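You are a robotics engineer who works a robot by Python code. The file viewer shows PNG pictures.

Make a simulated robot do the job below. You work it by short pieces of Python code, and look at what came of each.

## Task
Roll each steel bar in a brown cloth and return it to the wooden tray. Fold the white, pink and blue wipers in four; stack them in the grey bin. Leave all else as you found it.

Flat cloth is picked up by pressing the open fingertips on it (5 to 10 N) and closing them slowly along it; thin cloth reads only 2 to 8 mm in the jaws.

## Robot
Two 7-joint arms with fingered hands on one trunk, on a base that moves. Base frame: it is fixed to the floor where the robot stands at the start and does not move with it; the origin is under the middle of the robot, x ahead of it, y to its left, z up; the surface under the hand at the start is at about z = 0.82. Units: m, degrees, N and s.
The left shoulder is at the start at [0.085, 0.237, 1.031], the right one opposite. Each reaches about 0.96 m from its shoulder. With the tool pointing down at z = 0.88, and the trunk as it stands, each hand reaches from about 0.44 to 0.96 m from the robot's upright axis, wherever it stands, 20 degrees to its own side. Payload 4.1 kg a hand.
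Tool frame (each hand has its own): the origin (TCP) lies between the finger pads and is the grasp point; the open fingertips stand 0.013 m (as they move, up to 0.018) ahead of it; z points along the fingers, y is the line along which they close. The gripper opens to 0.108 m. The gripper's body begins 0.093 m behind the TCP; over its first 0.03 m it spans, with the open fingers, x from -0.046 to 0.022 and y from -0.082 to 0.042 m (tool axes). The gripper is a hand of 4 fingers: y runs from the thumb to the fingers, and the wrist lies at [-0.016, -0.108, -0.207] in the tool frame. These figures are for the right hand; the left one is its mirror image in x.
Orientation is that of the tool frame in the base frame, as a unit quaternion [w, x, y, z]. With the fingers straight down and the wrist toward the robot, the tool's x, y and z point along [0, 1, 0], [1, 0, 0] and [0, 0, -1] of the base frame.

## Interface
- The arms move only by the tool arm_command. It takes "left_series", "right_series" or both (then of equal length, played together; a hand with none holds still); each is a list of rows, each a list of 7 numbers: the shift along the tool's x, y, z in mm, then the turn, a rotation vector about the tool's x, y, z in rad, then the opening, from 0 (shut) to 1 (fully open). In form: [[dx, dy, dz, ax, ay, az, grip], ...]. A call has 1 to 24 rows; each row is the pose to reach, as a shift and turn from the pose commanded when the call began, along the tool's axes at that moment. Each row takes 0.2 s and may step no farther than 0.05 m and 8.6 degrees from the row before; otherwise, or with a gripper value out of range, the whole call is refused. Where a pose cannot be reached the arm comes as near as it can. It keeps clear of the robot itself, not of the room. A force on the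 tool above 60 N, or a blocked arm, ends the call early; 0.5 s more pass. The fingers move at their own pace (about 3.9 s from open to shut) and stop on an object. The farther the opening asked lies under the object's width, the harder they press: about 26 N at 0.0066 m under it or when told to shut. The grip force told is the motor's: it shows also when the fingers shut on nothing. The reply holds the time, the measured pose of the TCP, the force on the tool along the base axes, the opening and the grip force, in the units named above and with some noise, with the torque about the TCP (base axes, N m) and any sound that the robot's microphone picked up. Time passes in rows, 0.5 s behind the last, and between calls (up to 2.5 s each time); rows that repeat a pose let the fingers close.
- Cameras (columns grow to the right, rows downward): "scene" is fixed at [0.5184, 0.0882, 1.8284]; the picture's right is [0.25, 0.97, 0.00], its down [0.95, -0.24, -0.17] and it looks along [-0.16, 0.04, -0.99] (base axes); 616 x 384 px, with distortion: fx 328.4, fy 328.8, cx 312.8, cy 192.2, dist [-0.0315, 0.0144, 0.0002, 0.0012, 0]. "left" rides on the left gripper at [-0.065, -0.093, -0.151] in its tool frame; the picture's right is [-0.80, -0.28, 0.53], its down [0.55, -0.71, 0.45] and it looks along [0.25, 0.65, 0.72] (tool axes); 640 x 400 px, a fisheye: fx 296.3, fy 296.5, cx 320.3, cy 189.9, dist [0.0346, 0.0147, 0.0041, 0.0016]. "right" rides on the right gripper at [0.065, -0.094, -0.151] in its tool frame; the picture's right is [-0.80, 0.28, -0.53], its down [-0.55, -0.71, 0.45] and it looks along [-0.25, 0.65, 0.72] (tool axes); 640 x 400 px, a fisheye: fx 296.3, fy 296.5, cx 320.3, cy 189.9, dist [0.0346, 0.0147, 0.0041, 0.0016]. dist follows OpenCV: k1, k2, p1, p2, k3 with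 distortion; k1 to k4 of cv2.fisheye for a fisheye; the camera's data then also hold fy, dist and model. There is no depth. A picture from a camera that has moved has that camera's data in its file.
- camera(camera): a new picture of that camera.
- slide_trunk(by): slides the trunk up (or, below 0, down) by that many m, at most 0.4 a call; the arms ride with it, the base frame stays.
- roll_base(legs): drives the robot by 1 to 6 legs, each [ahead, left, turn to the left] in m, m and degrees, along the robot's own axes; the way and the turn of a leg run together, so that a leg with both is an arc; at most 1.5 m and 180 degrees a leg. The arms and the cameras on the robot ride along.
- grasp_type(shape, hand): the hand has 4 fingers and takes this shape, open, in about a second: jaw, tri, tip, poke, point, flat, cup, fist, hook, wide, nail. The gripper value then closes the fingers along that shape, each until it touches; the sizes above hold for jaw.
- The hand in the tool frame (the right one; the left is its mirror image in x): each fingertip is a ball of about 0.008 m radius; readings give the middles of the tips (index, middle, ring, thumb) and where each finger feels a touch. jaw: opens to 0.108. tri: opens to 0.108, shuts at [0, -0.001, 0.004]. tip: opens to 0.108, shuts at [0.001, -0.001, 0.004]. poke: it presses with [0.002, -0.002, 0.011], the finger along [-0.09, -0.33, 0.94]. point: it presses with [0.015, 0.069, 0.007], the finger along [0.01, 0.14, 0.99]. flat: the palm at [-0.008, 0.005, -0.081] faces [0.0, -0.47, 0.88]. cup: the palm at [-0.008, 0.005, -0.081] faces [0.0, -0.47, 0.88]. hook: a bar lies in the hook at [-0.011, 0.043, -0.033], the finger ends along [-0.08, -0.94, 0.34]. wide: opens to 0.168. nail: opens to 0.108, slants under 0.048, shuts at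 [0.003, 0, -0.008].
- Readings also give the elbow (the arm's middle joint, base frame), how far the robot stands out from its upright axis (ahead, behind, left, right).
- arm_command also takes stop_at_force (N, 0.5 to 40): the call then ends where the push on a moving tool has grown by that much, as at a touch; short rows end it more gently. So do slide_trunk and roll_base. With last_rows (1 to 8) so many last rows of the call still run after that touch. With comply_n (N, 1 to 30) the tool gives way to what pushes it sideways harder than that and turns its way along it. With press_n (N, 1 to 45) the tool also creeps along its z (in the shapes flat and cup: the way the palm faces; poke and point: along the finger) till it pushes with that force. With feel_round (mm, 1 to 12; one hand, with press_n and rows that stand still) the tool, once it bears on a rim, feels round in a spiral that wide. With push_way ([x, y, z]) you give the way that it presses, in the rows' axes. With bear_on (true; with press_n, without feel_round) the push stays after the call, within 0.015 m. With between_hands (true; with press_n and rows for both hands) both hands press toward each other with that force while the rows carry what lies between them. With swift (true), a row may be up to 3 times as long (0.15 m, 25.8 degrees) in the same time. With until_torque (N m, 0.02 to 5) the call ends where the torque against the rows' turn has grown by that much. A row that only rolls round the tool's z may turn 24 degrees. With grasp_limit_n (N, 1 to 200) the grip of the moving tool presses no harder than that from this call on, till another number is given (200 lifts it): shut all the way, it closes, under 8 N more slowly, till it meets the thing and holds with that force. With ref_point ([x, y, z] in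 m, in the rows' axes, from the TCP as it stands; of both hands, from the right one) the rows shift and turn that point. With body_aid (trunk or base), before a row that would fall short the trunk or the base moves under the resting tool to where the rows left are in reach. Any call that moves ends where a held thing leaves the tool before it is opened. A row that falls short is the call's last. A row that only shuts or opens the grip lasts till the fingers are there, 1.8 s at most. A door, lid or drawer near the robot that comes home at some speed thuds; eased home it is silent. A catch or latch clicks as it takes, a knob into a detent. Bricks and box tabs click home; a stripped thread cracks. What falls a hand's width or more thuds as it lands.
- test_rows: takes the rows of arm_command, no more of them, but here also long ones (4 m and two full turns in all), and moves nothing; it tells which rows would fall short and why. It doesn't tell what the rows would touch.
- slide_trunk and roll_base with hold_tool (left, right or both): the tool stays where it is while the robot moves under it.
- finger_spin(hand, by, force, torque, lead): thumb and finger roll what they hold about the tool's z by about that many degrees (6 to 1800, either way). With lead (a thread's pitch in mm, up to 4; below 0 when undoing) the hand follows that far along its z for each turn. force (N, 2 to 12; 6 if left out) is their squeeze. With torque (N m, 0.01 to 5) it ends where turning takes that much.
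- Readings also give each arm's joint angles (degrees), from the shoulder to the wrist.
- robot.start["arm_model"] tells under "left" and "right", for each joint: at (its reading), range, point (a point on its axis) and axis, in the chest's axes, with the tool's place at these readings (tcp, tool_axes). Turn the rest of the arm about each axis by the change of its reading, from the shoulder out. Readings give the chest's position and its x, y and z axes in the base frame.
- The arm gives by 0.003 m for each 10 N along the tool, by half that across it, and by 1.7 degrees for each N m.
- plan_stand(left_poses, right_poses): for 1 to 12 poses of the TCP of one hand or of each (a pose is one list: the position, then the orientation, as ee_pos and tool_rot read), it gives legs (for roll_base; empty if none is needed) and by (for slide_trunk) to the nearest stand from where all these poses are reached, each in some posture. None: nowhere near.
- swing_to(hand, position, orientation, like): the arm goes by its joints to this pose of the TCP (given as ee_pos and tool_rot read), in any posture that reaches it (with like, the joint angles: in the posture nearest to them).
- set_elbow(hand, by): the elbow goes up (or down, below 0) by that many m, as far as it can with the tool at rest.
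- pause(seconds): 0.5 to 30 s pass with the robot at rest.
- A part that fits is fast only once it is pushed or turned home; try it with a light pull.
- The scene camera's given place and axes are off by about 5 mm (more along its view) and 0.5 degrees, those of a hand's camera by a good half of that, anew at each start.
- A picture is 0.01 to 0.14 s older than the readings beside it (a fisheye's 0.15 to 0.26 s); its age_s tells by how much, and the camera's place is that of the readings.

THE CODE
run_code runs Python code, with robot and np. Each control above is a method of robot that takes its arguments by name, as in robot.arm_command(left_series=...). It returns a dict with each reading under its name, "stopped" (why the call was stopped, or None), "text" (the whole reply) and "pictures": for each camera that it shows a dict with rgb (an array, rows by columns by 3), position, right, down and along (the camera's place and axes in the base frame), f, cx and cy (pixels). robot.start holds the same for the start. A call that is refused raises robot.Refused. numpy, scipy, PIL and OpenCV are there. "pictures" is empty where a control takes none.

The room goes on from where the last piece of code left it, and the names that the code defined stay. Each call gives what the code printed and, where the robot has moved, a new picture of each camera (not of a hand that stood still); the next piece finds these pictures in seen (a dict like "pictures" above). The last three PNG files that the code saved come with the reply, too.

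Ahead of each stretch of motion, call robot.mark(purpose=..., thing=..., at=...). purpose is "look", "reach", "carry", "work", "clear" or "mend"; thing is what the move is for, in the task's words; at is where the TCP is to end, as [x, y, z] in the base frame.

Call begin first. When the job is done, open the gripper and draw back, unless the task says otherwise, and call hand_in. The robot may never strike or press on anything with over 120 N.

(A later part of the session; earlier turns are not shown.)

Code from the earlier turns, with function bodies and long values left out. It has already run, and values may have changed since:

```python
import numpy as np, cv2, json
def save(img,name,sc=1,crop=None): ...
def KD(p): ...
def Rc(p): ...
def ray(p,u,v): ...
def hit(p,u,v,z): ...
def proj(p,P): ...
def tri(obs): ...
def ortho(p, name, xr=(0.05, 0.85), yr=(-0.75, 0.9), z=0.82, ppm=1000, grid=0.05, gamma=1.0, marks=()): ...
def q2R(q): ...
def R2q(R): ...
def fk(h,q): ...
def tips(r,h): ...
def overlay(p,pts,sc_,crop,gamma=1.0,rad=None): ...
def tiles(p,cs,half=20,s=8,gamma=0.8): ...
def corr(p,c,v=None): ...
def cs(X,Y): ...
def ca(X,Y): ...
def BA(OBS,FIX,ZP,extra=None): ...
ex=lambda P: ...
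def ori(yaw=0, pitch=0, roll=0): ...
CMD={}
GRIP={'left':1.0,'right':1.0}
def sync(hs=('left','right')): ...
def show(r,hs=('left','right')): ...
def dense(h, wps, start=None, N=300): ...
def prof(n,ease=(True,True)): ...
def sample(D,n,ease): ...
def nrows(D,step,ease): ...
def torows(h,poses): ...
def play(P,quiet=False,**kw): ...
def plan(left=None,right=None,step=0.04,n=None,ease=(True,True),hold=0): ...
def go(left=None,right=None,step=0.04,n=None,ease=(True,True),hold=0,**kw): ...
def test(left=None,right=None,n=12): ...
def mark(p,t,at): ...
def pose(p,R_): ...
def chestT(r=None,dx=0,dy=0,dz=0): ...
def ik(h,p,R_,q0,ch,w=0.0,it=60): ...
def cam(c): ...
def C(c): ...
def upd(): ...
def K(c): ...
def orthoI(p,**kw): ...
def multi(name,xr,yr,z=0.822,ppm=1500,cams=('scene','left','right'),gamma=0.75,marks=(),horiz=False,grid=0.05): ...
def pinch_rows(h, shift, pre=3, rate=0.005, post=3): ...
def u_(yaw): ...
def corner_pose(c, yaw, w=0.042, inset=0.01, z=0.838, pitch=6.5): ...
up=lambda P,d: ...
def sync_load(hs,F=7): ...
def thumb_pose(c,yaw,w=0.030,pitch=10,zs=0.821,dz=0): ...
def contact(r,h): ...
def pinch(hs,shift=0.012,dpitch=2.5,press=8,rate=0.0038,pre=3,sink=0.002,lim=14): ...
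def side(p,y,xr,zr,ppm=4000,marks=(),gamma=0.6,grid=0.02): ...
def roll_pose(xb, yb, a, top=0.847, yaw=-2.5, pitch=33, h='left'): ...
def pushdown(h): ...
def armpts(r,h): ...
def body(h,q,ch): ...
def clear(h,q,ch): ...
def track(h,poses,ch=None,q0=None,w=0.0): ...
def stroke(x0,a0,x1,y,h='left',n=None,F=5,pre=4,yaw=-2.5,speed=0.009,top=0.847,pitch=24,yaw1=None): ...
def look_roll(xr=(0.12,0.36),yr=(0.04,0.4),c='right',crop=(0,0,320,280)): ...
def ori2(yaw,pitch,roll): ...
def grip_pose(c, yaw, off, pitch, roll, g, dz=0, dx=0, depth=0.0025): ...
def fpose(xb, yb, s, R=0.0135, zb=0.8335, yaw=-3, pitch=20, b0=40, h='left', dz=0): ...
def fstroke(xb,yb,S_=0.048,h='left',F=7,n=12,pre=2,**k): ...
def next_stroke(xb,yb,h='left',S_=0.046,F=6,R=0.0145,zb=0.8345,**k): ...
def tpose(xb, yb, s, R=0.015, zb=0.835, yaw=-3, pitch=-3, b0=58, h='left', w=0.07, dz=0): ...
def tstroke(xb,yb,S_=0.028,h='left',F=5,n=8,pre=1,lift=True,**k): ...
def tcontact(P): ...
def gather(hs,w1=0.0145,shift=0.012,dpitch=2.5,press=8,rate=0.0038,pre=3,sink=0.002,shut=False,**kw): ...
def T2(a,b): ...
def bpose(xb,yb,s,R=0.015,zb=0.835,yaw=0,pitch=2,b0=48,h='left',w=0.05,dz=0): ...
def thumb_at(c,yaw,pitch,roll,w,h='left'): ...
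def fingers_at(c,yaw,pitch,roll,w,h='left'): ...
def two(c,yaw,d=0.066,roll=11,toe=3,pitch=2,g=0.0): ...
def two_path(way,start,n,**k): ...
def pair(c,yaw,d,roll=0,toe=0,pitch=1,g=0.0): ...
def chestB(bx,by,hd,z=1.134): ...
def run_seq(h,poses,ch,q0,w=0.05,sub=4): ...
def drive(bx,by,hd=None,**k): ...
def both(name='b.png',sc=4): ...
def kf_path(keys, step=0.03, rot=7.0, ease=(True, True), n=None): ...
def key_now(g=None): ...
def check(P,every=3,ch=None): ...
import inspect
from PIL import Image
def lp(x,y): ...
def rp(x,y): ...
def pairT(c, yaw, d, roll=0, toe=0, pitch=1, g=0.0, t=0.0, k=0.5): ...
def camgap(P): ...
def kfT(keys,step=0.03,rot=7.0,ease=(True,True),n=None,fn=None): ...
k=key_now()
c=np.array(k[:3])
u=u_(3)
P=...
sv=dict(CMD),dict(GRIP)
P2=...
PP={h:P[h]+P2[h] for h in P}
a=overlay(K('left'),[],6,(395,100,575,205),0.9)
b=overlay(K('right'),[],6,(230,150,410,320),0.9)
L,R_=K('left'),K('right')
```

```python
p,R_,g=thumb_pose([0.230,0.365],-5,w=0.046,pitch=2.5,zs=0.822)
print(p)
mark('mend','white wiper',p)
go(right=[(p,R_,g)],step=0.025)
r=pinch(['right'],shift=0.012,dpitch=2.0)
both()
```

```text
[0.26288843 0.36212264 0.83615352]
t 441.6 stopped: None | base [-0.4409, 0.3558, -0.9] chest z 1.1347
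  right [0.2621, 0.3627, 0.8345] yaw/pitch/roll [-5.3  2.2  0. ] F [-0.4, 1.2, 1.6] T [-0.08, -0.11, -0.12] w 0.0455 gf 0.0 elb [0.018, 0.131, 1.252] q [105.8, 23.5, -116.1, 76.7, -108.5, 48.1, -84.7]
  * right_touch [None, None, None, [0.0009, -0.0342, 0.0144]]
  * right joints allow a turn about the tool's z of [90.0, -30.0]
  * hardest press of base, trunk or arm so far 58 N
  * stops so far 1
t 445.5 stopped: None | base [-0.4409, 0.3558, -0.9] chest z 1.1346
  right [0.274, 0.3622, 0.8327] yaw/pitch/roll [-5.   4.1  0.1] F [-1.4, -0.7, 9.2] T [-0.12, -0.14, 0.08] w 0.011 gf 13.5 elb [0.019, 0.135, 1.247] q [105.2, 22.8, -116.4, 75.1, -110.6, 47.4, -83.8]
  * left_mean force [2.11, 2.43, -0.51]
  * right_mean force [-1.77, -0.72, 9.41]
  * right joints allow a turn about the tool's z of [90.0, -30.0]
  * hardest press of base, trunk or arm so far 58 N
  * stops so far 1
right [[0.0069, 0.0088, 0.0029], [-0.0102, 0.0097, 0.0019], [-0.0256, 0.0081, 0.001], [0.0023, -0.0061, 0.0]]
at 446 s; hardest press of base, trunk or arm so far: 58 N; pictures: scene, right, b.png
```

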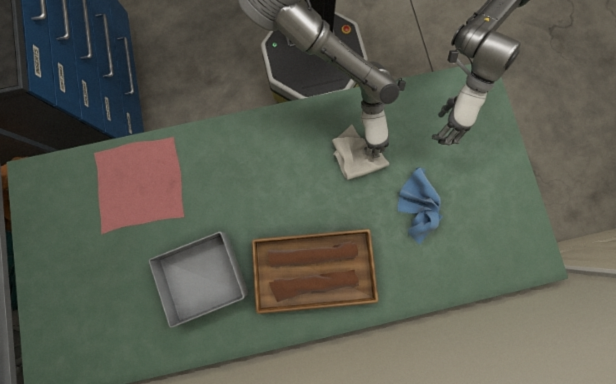

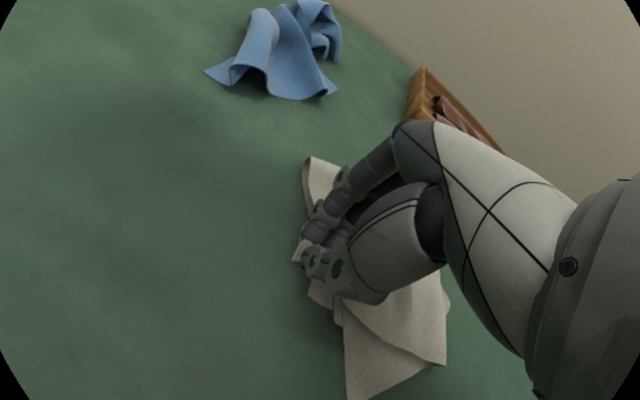

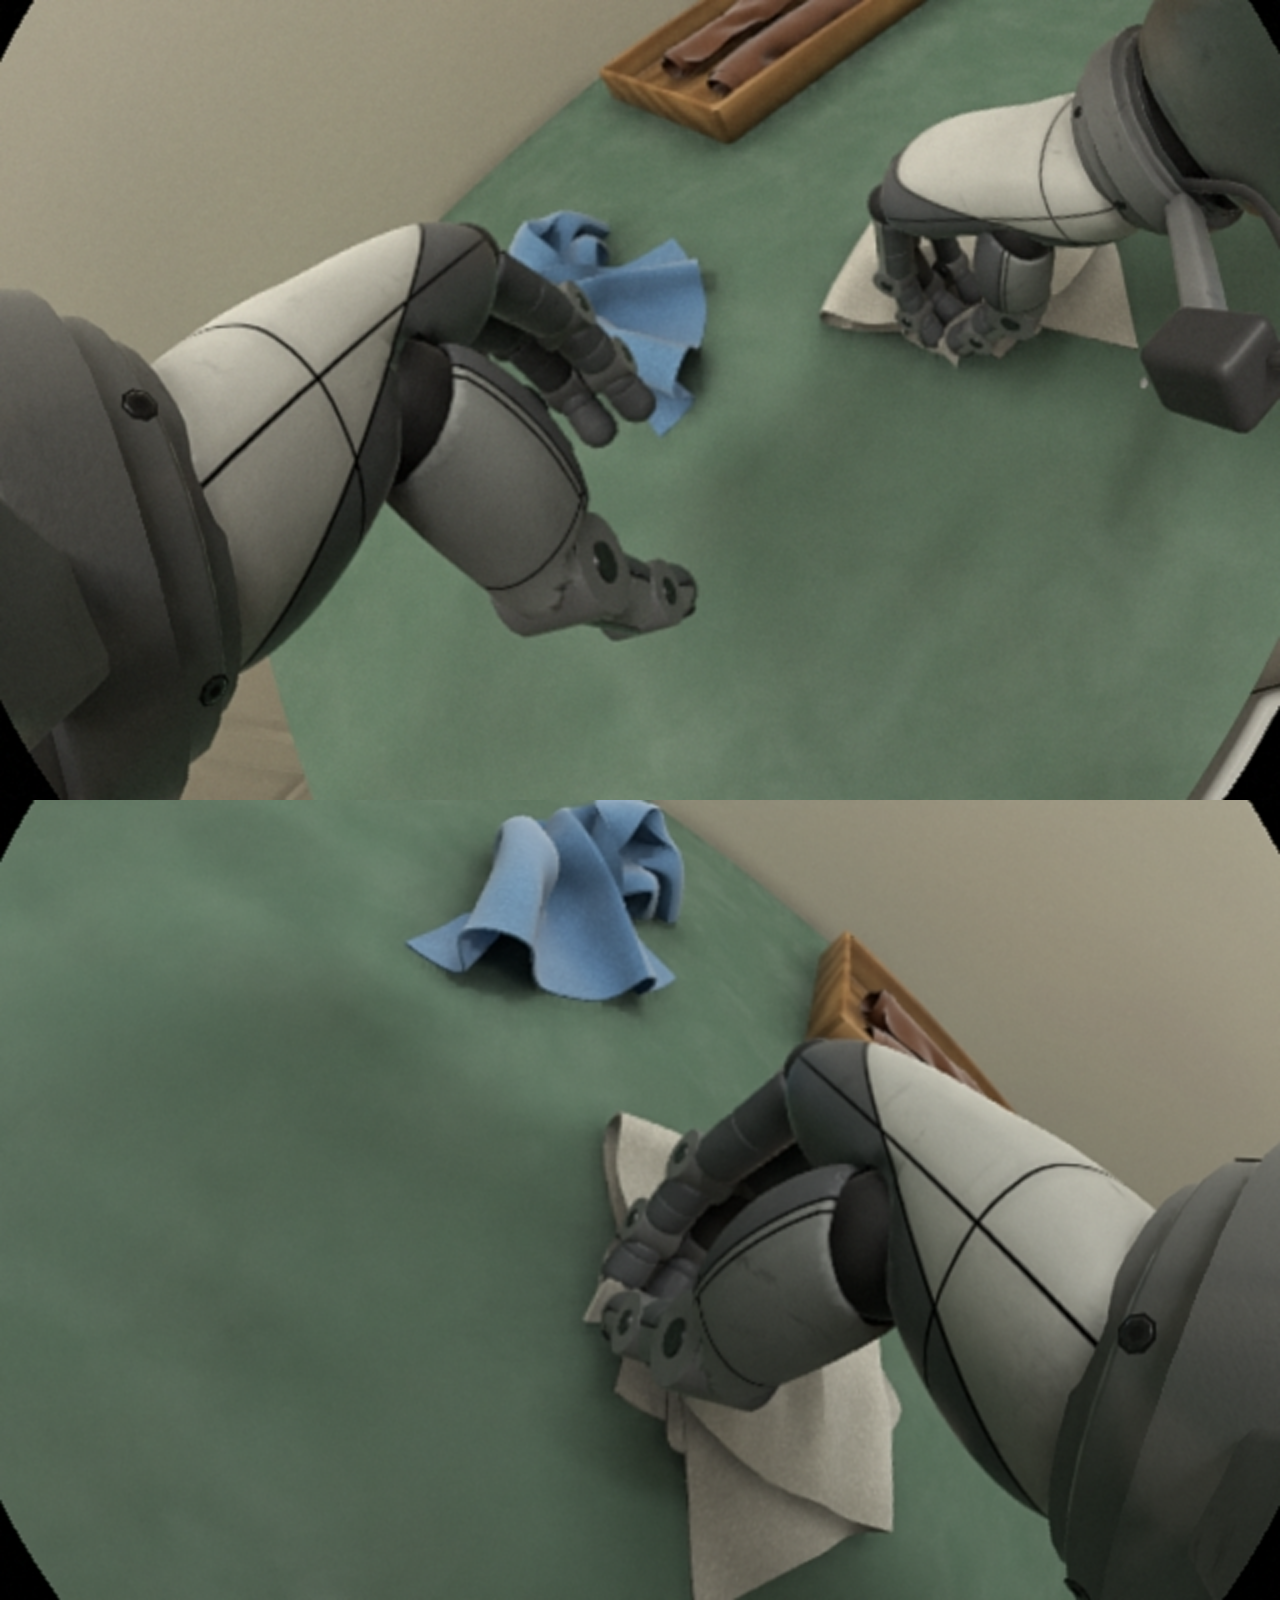

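```python
p,R_=CMD['right']
mark('mend','white wiper',p+[0,-0.02,0.06])
r=go(right=[(p+[0,0,0.015],R_,0),(p+[0.0,-0.02,0.06],R_,0)],step=0.015)
both()
```

```text
t 447.8 stopped: None | base [-0.441, 0.3558, -0.9] chest z 1.1346
  right [0.2739, 0.3413, 0.8892] yaw/pitch/roll [-5.   3.9  0.2] F [-1.6, 0.2, -0.8] T [0.0, -0.07, 0.14] w 0.0066 gf 14.1 elb [0.007, 0.104, 1.287] q [109.6, 29.0, -115.1, 79.8, -106.6, 48.5, -88.4]
  * right joints allow a turn about the tool's z of [100.0, -30.0]
  * hardest press of base, trunk or arm so far 58 N
  * stops so far 1
at 448 s; hardest press of base, trunk or arm so far: 58 N; pictures: scene, right, b.png
```

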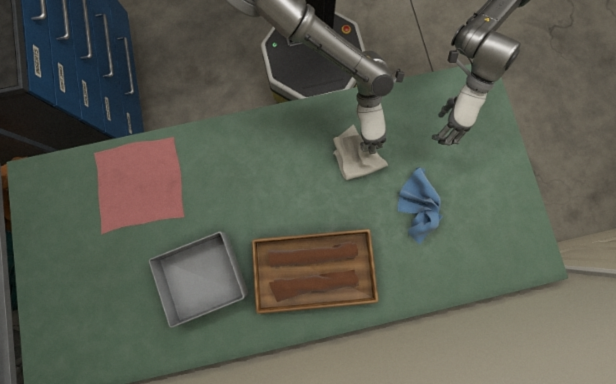

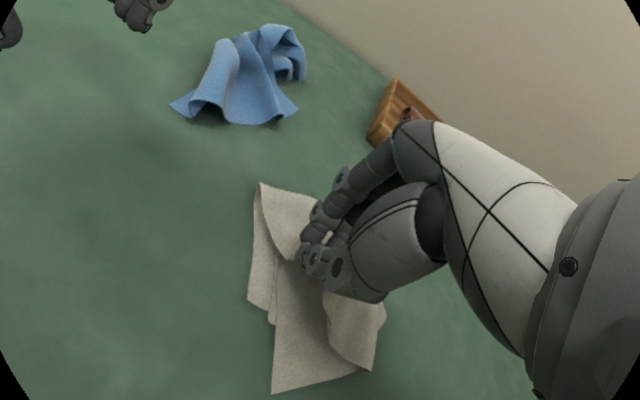

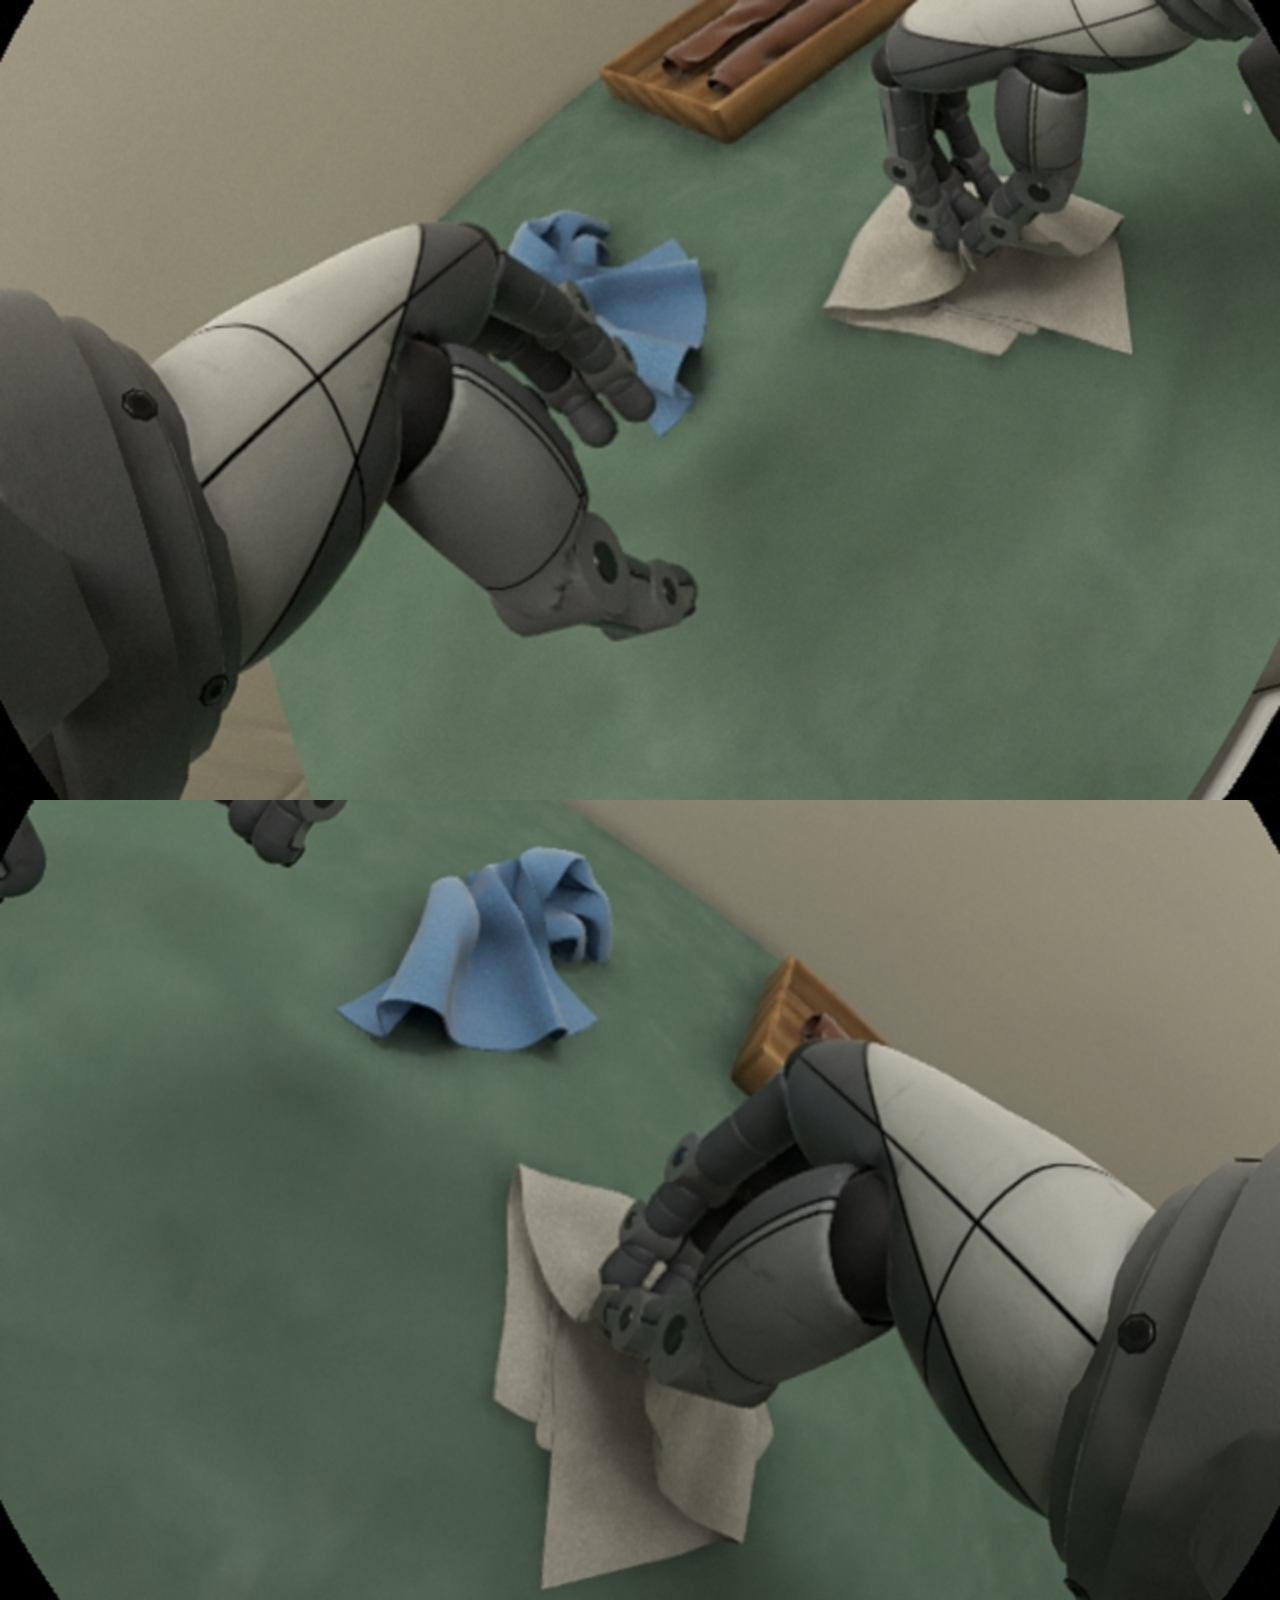

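```python
p,R_=CMD['right']
pl,Rl,gl=thumb_pose([0.183,0.318],-20,w=0.046,pitch=2.5,zs=0.822)
P=plan(right=[([0.285,0.27,0.915],ori(5,3,0),0),([0.29,0.185,0.90],ori(12,3,0),0)],
       left=[([0.24,0.42,0.92],ori(-22,1,-4),0.46),(pl+[0,0,0.05],Rl,gl)],step=0.03)
print(len(P['left']),camgap(P)); check(P)
mark('mend','white wiper',pl+[0,0,0.05])
r=play(P); both()
multi('m.png',(0.14,0.42),(0.14,0.42),z=0.824,ppm=1900,horiz=True)
```

```text
10 0.09529100899991094
left err 0.0000 margin [(36, 3), (33, 3), (34, 3), (36, 3)] clear 0.16 [ 69.  32. -70. 108.  38. -78.  71.]
right err 0.0000 margin [(34, 7), (30, 7), (25, 7), (26, 7)] clear 0.202 [  95.   55. -102.   84. -103.   38. -131.]
t 451.0 stopped: None | base [-0.441, 0.3558, -0.9] chest z 1.1334
  left [0.2152, 0.3069, 0.8844] yaw/pitch/roll [-19.6   2.7  -0.1] F [0.2, 2.6, -0.3] T [-0.48, 0.05, -0.06] w 0.0469 gf 0.0 elb [0.003, 0.682, 1.024] q [65.5, 30.0, -65.7, 107.3, 35.6, -80.3, 68.0]
  right [0.2897, 0.184, 0.8974] yaw/pitch/roll [11.9  3.   0.1] F [-1.6, -0.3, -0.9] T [0.25, -0.26, -0.04] w 0.0065 gf 14.0 elb [-0.033, -0.048, 1.28] q [103.9, 51.9, -116.7, 83.8, -98.1, 29.1, -127.1]
  * left joints allow a turn about the tool's z of [170.0, -60.0]
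  * right joints allow a turn about the tool's z of [140.0, 0.0]
  * hardest press of base, trunk or arm so far 58 N
  * stops so far 1
at 451 s; hardest press of base, trunk or arm so far: 58 N; pictures: scene, right, left, b.png, m.png
```

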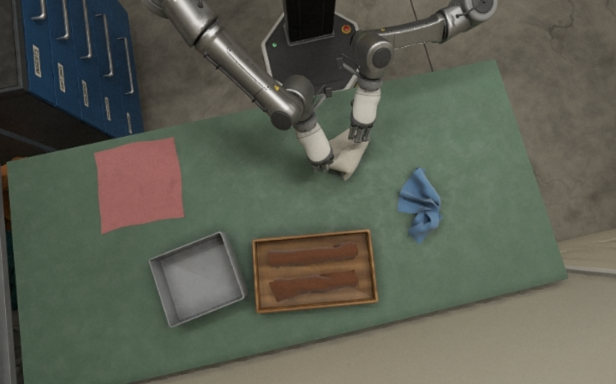

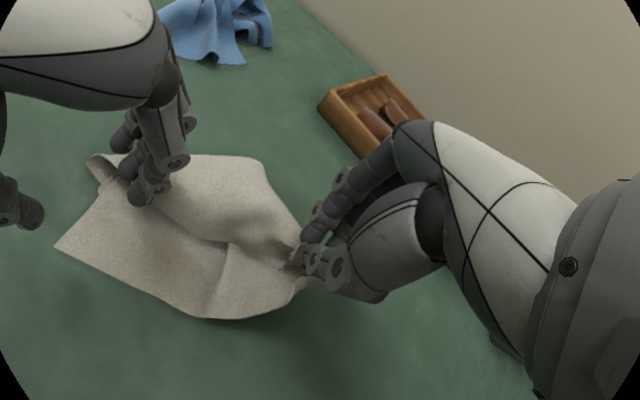

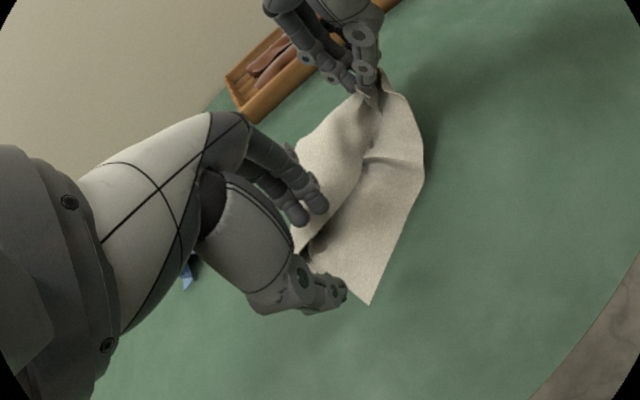

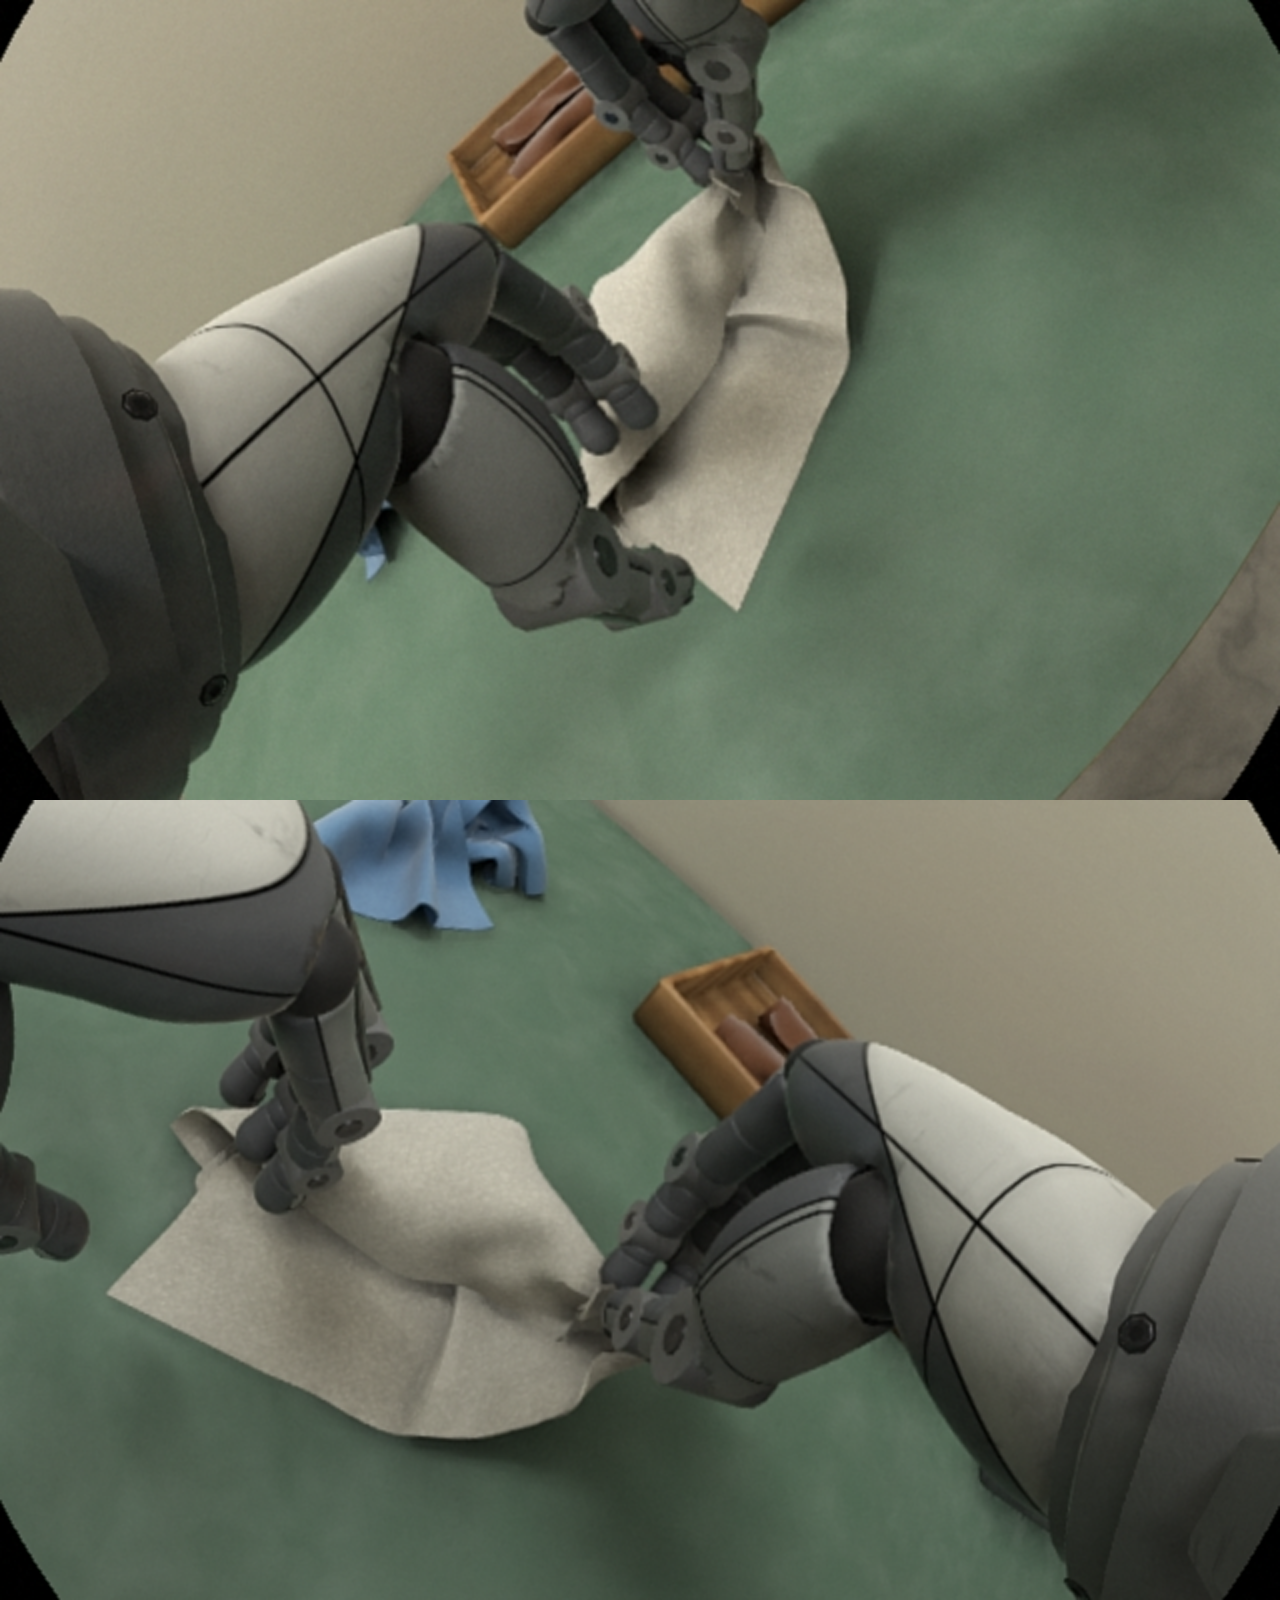

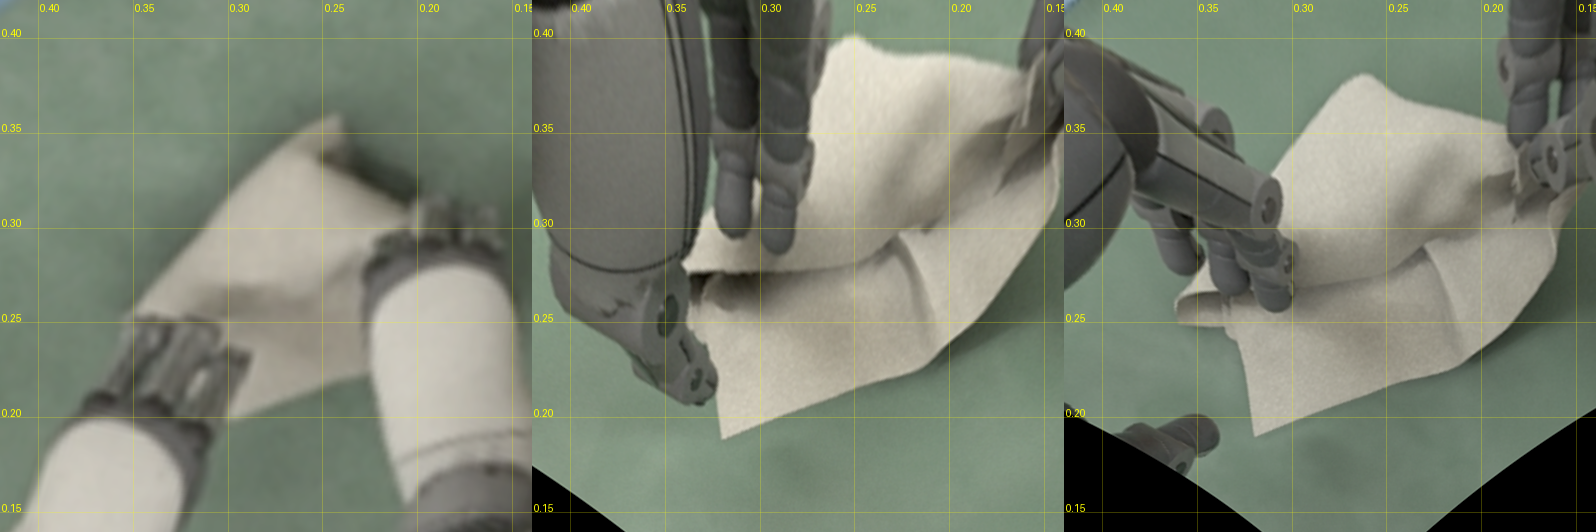

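```python
p,R_,g=thumb_pose([0.1855,0.305],0,w=0.044,pitch=2.5,zs=0.821)
mark('mend','white wiper',p)
go(left=[(p,R_,g)],step=0.025)
r=pinch(['left'],shift=0.012,dpitch=2.0)
p,R_=CMD['left']
r=go(left=[(p+[0,0,0.015],R_,0),(p+[0.0,0.0,0.06],R_,0)],step=0.015)
both()
```

```text
t 452.9 stopped: None | base [-0.4409, 0.3558, -0.9] chest z 1.1336
  left [0.2183, 0.3049, 0.8345] yaw/pitch/roll [-0.   2.3 -0.1] F [1.4, 0.9, 2.4] T [-0.31, 0.2, -0.12] w 0.045 gf 0.0 elb [-0.005, 0.643, 0.984] q [61.9, 22.7, -68.1, 100.9, 26.1, -90.9, 84.1]
  * left joints allow a turn about the tool's z of [170.0, -40.0]
  * hardest press of base, trunk or arm so far 58 N
  * stops so far 1
t 456.6 stopped: None | base [-0.441, 0.3558, -0.9] chest z 1.1335
  left [0.2306, 0.3048, 0.8343] yaw/pitch/roll [ 0.1  4.8 -0.2] F [-0.2, 1.3, 9.4] T [-0.4, 0.19, -0.22] w 0.0 gf 14.0 elb [-0.005, 0.641, 0.983] q [61.9, 22.5, -68.6, 99.1, 23.5, -89.0, 84.0]
  * left_mean force [0.2, 1.52, 10.88]
  * right_mean force [-1.69, 0.13, -0.76]
  * left joints allow a turn about the tool's z of [160.0, -40.0]
  * hardest press of base, trunk or arm so far 58 N
  * stops so far 1
left [[-0.0098, 0.0043, 0.0044], [0.0086, 0.0069, 0.0037], [0.0275, -0.0004, 0.0], [-0.0028, -0.0041, 0.004]]
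t 458.6 stopped: None | base [-0.441, 0.3558, -0.9] chest z 1.1344
  left [0.2304, 0.305, 0.8899] yaw/pitch/roll [ 0.1  4.6 -0.1] F [1.1, 1.3, 0.4] T [-0.31, 0.09, -0.13] w 0.0 gf 3.2 elb [0.007, 0.641, 1.012] q [65.8, 23.5, -65.0, 102.4, 28.3, -94.0, 82.8]
  * left joints allow a turn about the tool's z of [170.0, -30.0]
  * hardest press of base, trunk or arm so far 58 N
  * stops so far 1
at 461 s; hardest press of base, trunk or arm so far: 58 N; pictures: scene, left, b.png
```

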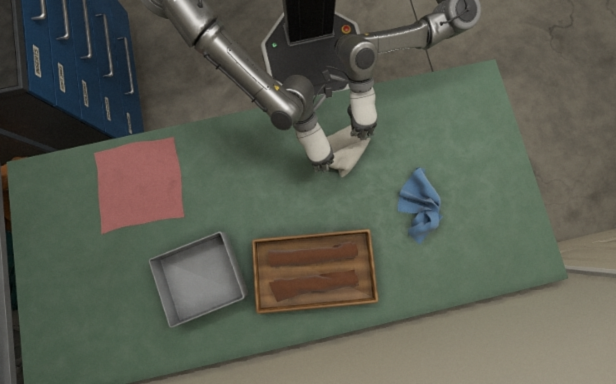

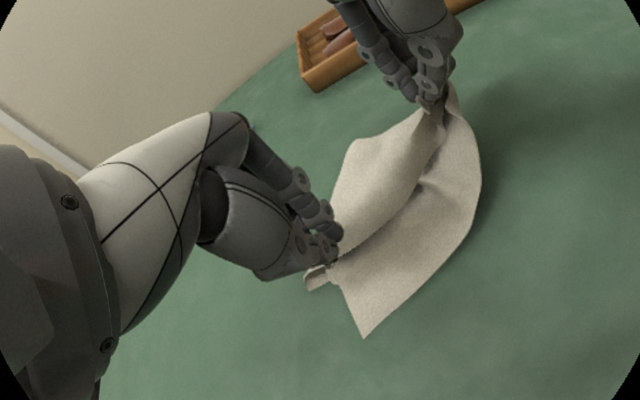

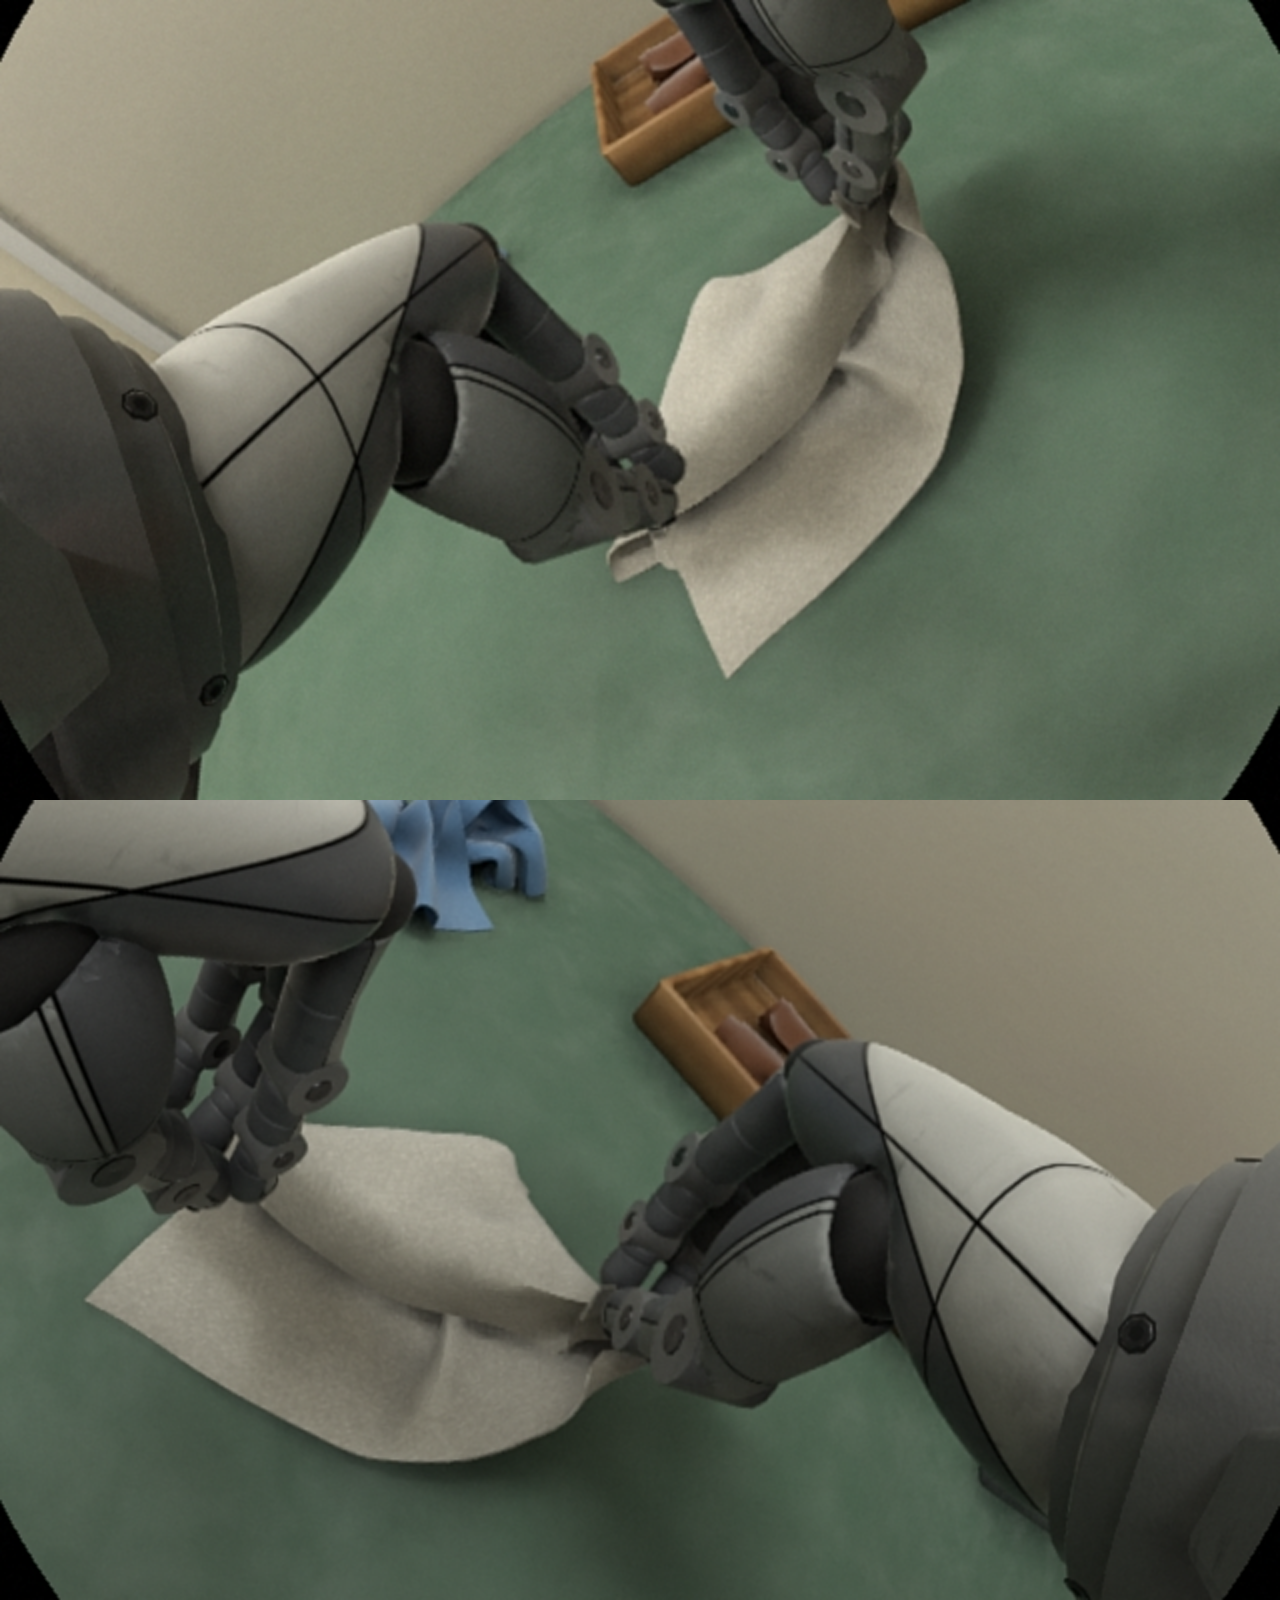

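```python
multi('m.png',(0.14,0.36),(0.2,0.42),z=0.823,ppm=2400,horiz=True,grid=0.02)
L,R_=K('left'),K('right')
print(tri([(L,363.5,338.5),(R_,43,249.5)]))
```

```text
(array([0.18368201, 0.32504762, 0.81850826]), [0.0001, 0.0001])
at 461 s; hardest press of base, trunk or arm so far: 58 N; pictures: m.png
```

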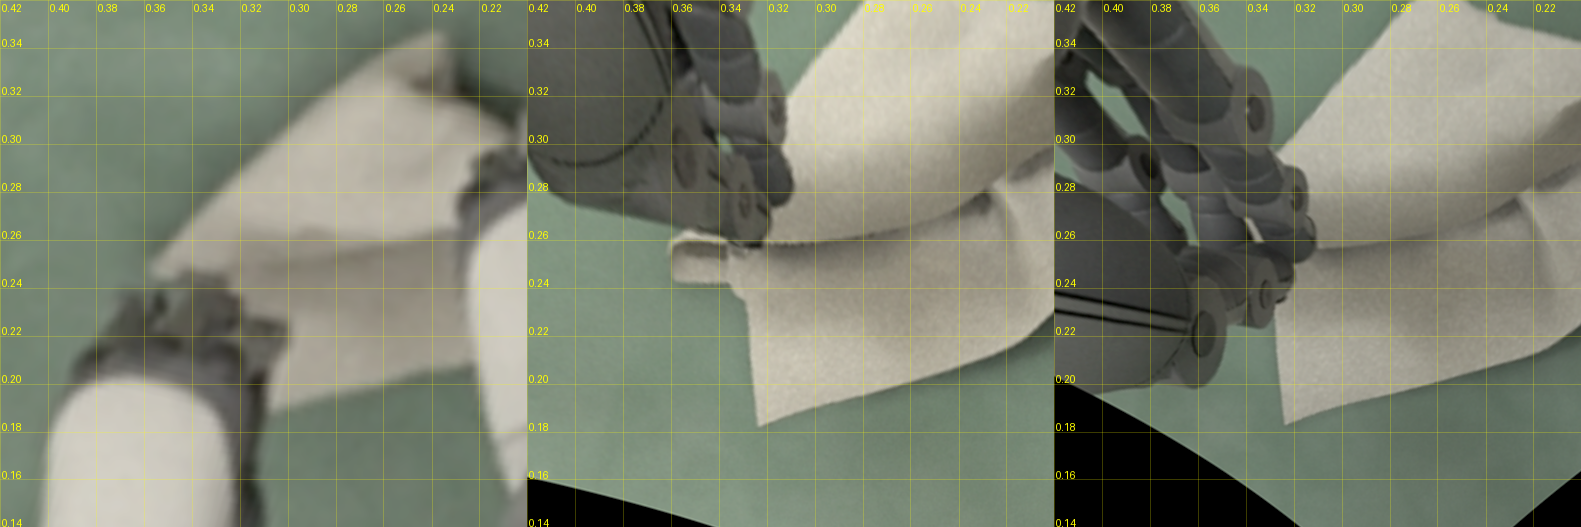

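```python
p,R_,g=thumb_pose([0.179,0.308],2,w=0.042,pitch=6,zs=0.8195)
mark('mend','white wiper',p)
pl,Rl=CMD['left']
r=go(left=[(p+[0.003,0,0.03],R_,g*0.9),(p,R_,g)],n=8)
print(r.get('left_touch'),tips(r,'left').round(4))
r=gather(['left'],w1=0.018,shift=0.008,dpitch=0.5,press=9,pre=3,sink=0.001)
both()
```

```text
t 463.0 stopped: None | base [-0.4409, 0.3558, -0.9] chest z 1.1345
  left [0.2092, 0.3094, 0.835] yaw/pitch/roll [1.8 5.7 0.4] F [1.1, 1.2, 4.6] T [-0.19, 0.09, 0.02] w 0.0406 gf 0.0 elb [-0.01, 0.645, 0.975] q [60.3, 22.5, -69.1, 103.3, 21.0, -93.8, 86.5]
  * left_touch [None, None, None, [-0.002, -0.0289, 0.0122]]
  * left joints allow a turn about the tool's z of [200.0, -50.0]
  * hardest press of base, trunk or arm so far 58 N
  * stops so far 1
[None, None, None, [-0.002, -0.0289, 0.0122]] [[0.2388 0.3012 0.8319]
 [0.2379 0.3192 0.8338]
 [0.2376 0.3379 0.8378]
 [0.1832 0.3115 0.83  ]]
t 465.5 stopped: None | base [-0.441, 0.3558, -0.9] chest z 1.1345
  left [0.2172, 0.3091, 0.8312] yaw/pitch/roll [2.2 6.5 0. ] F [-1.2, 2.6, 11.2] T [-0.52, -0.27, -0.2] w 0.0157 gf 3.8 elb [-0.011, 0.643, 0.973] q [60.1, 22.2, -69.3, 101.6, 19.8, -92.3, 86.6]
  * left_touch [None, None, None, [-0.0063, -0.0081, 0.0108]]
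  * left joints allow a turn about the tool's z of [200.0, -40.0]
  * hardest press of base, trunk or arm so far 58 N
  * stops so far 1
left [[-0.0081, 0.0092, 0.0025], [0.0098, 0.015, 0.0031], [0.0281, 0.0123, 0.0003], [-0.002, -0.0061, -0.0001]] tips z [0.8298 0.8298 0.8323 0.8306]
at 466 s; hardest press of base, trunk or arm so far: 58 N; pictures: scene, left, b.png
```

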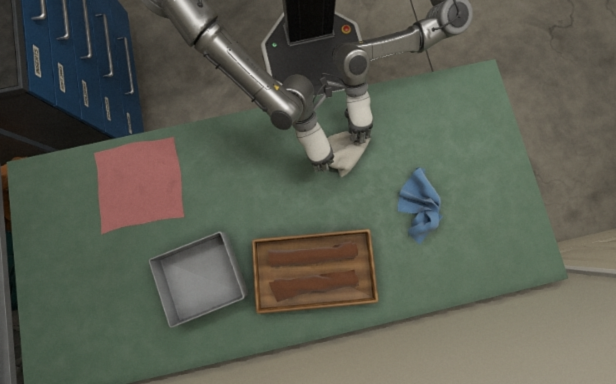

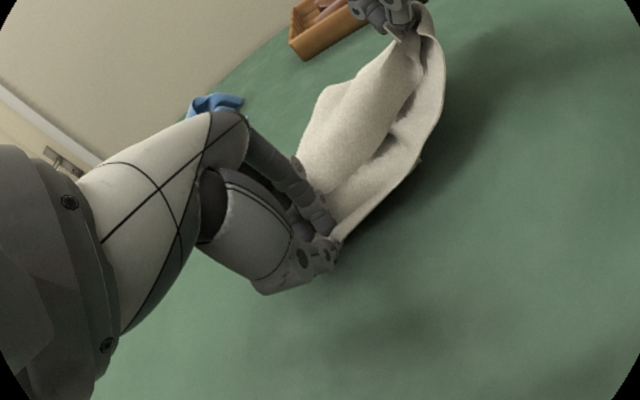

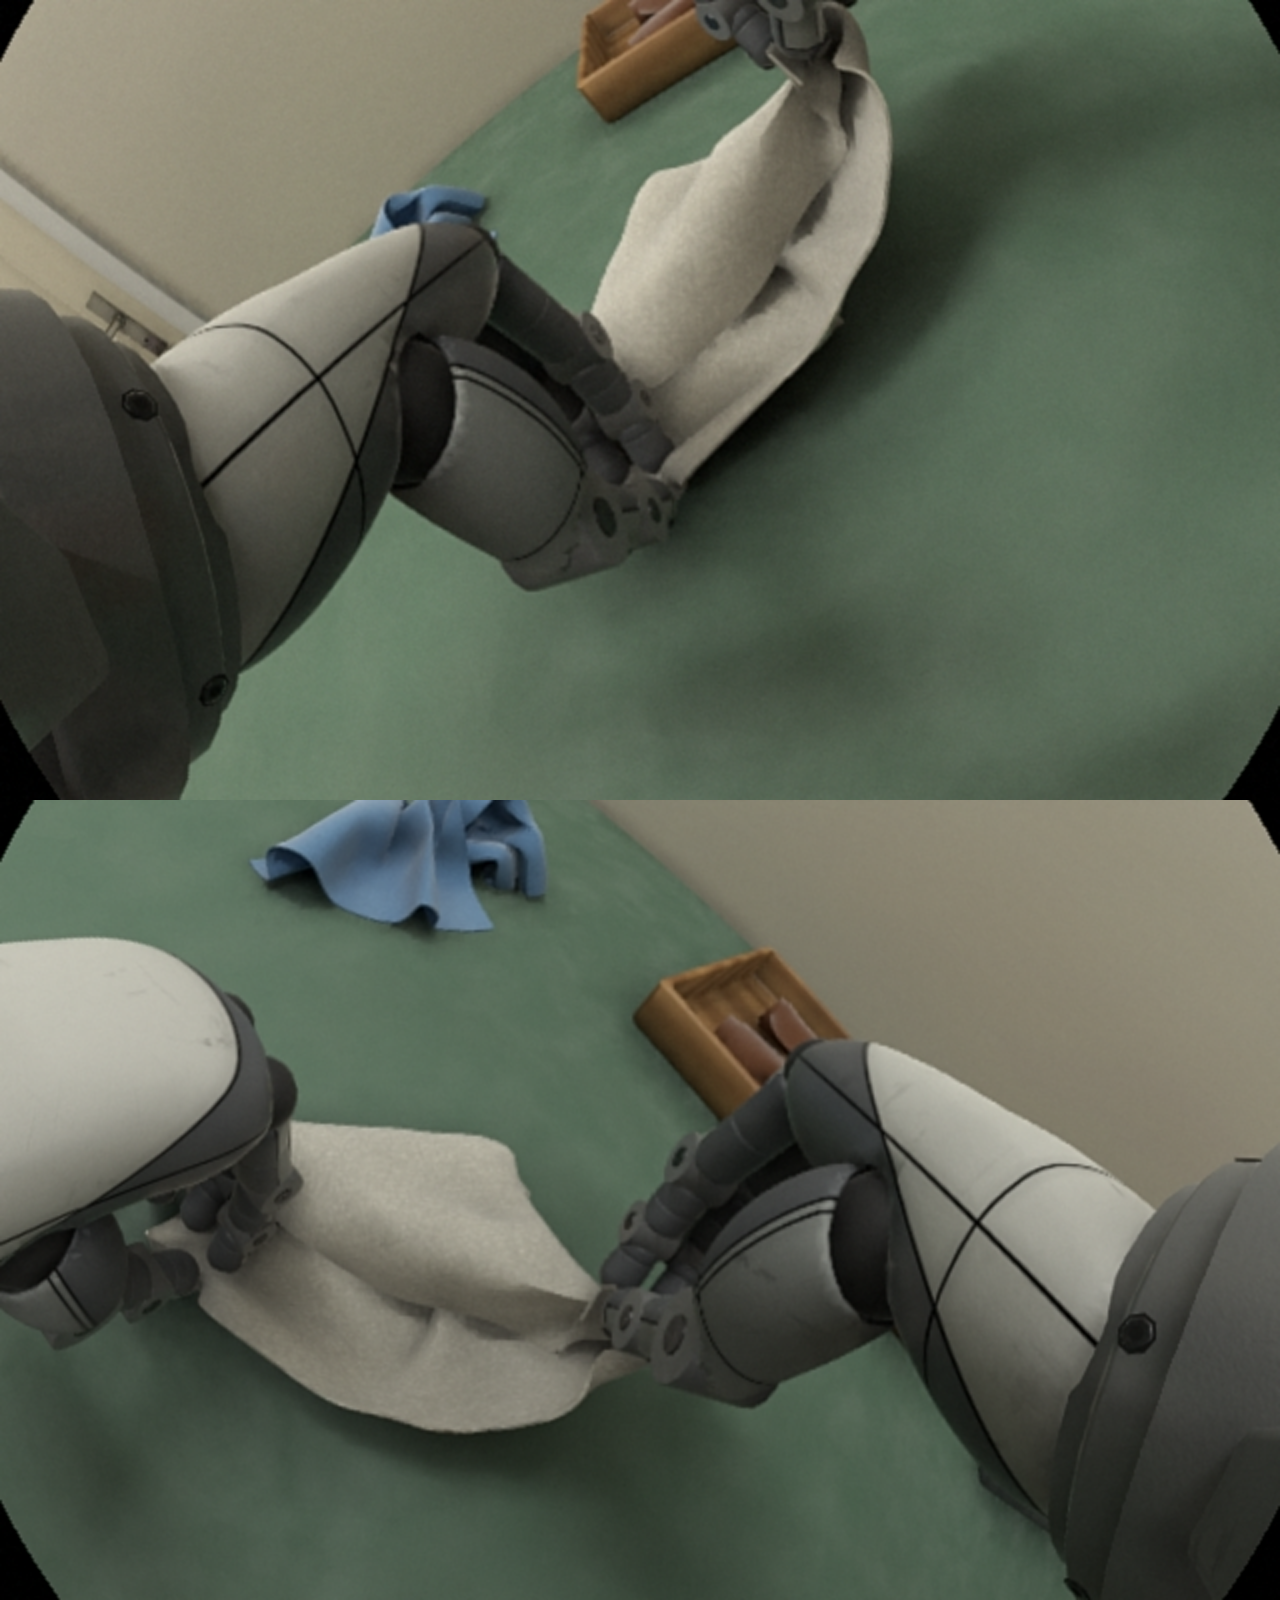

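```python
a=overlay(K('left'),[],8,(280,170,410,280),0.8)
b=overlay(K('right'),[],8,(50,170,180,290),0.8)
Image.fromarray(np.vstack([a,b])).save('a.png')
```

```text
at 466 s; hardest press of base, trunk or arm so far: 58 N; pictures: a.png
```

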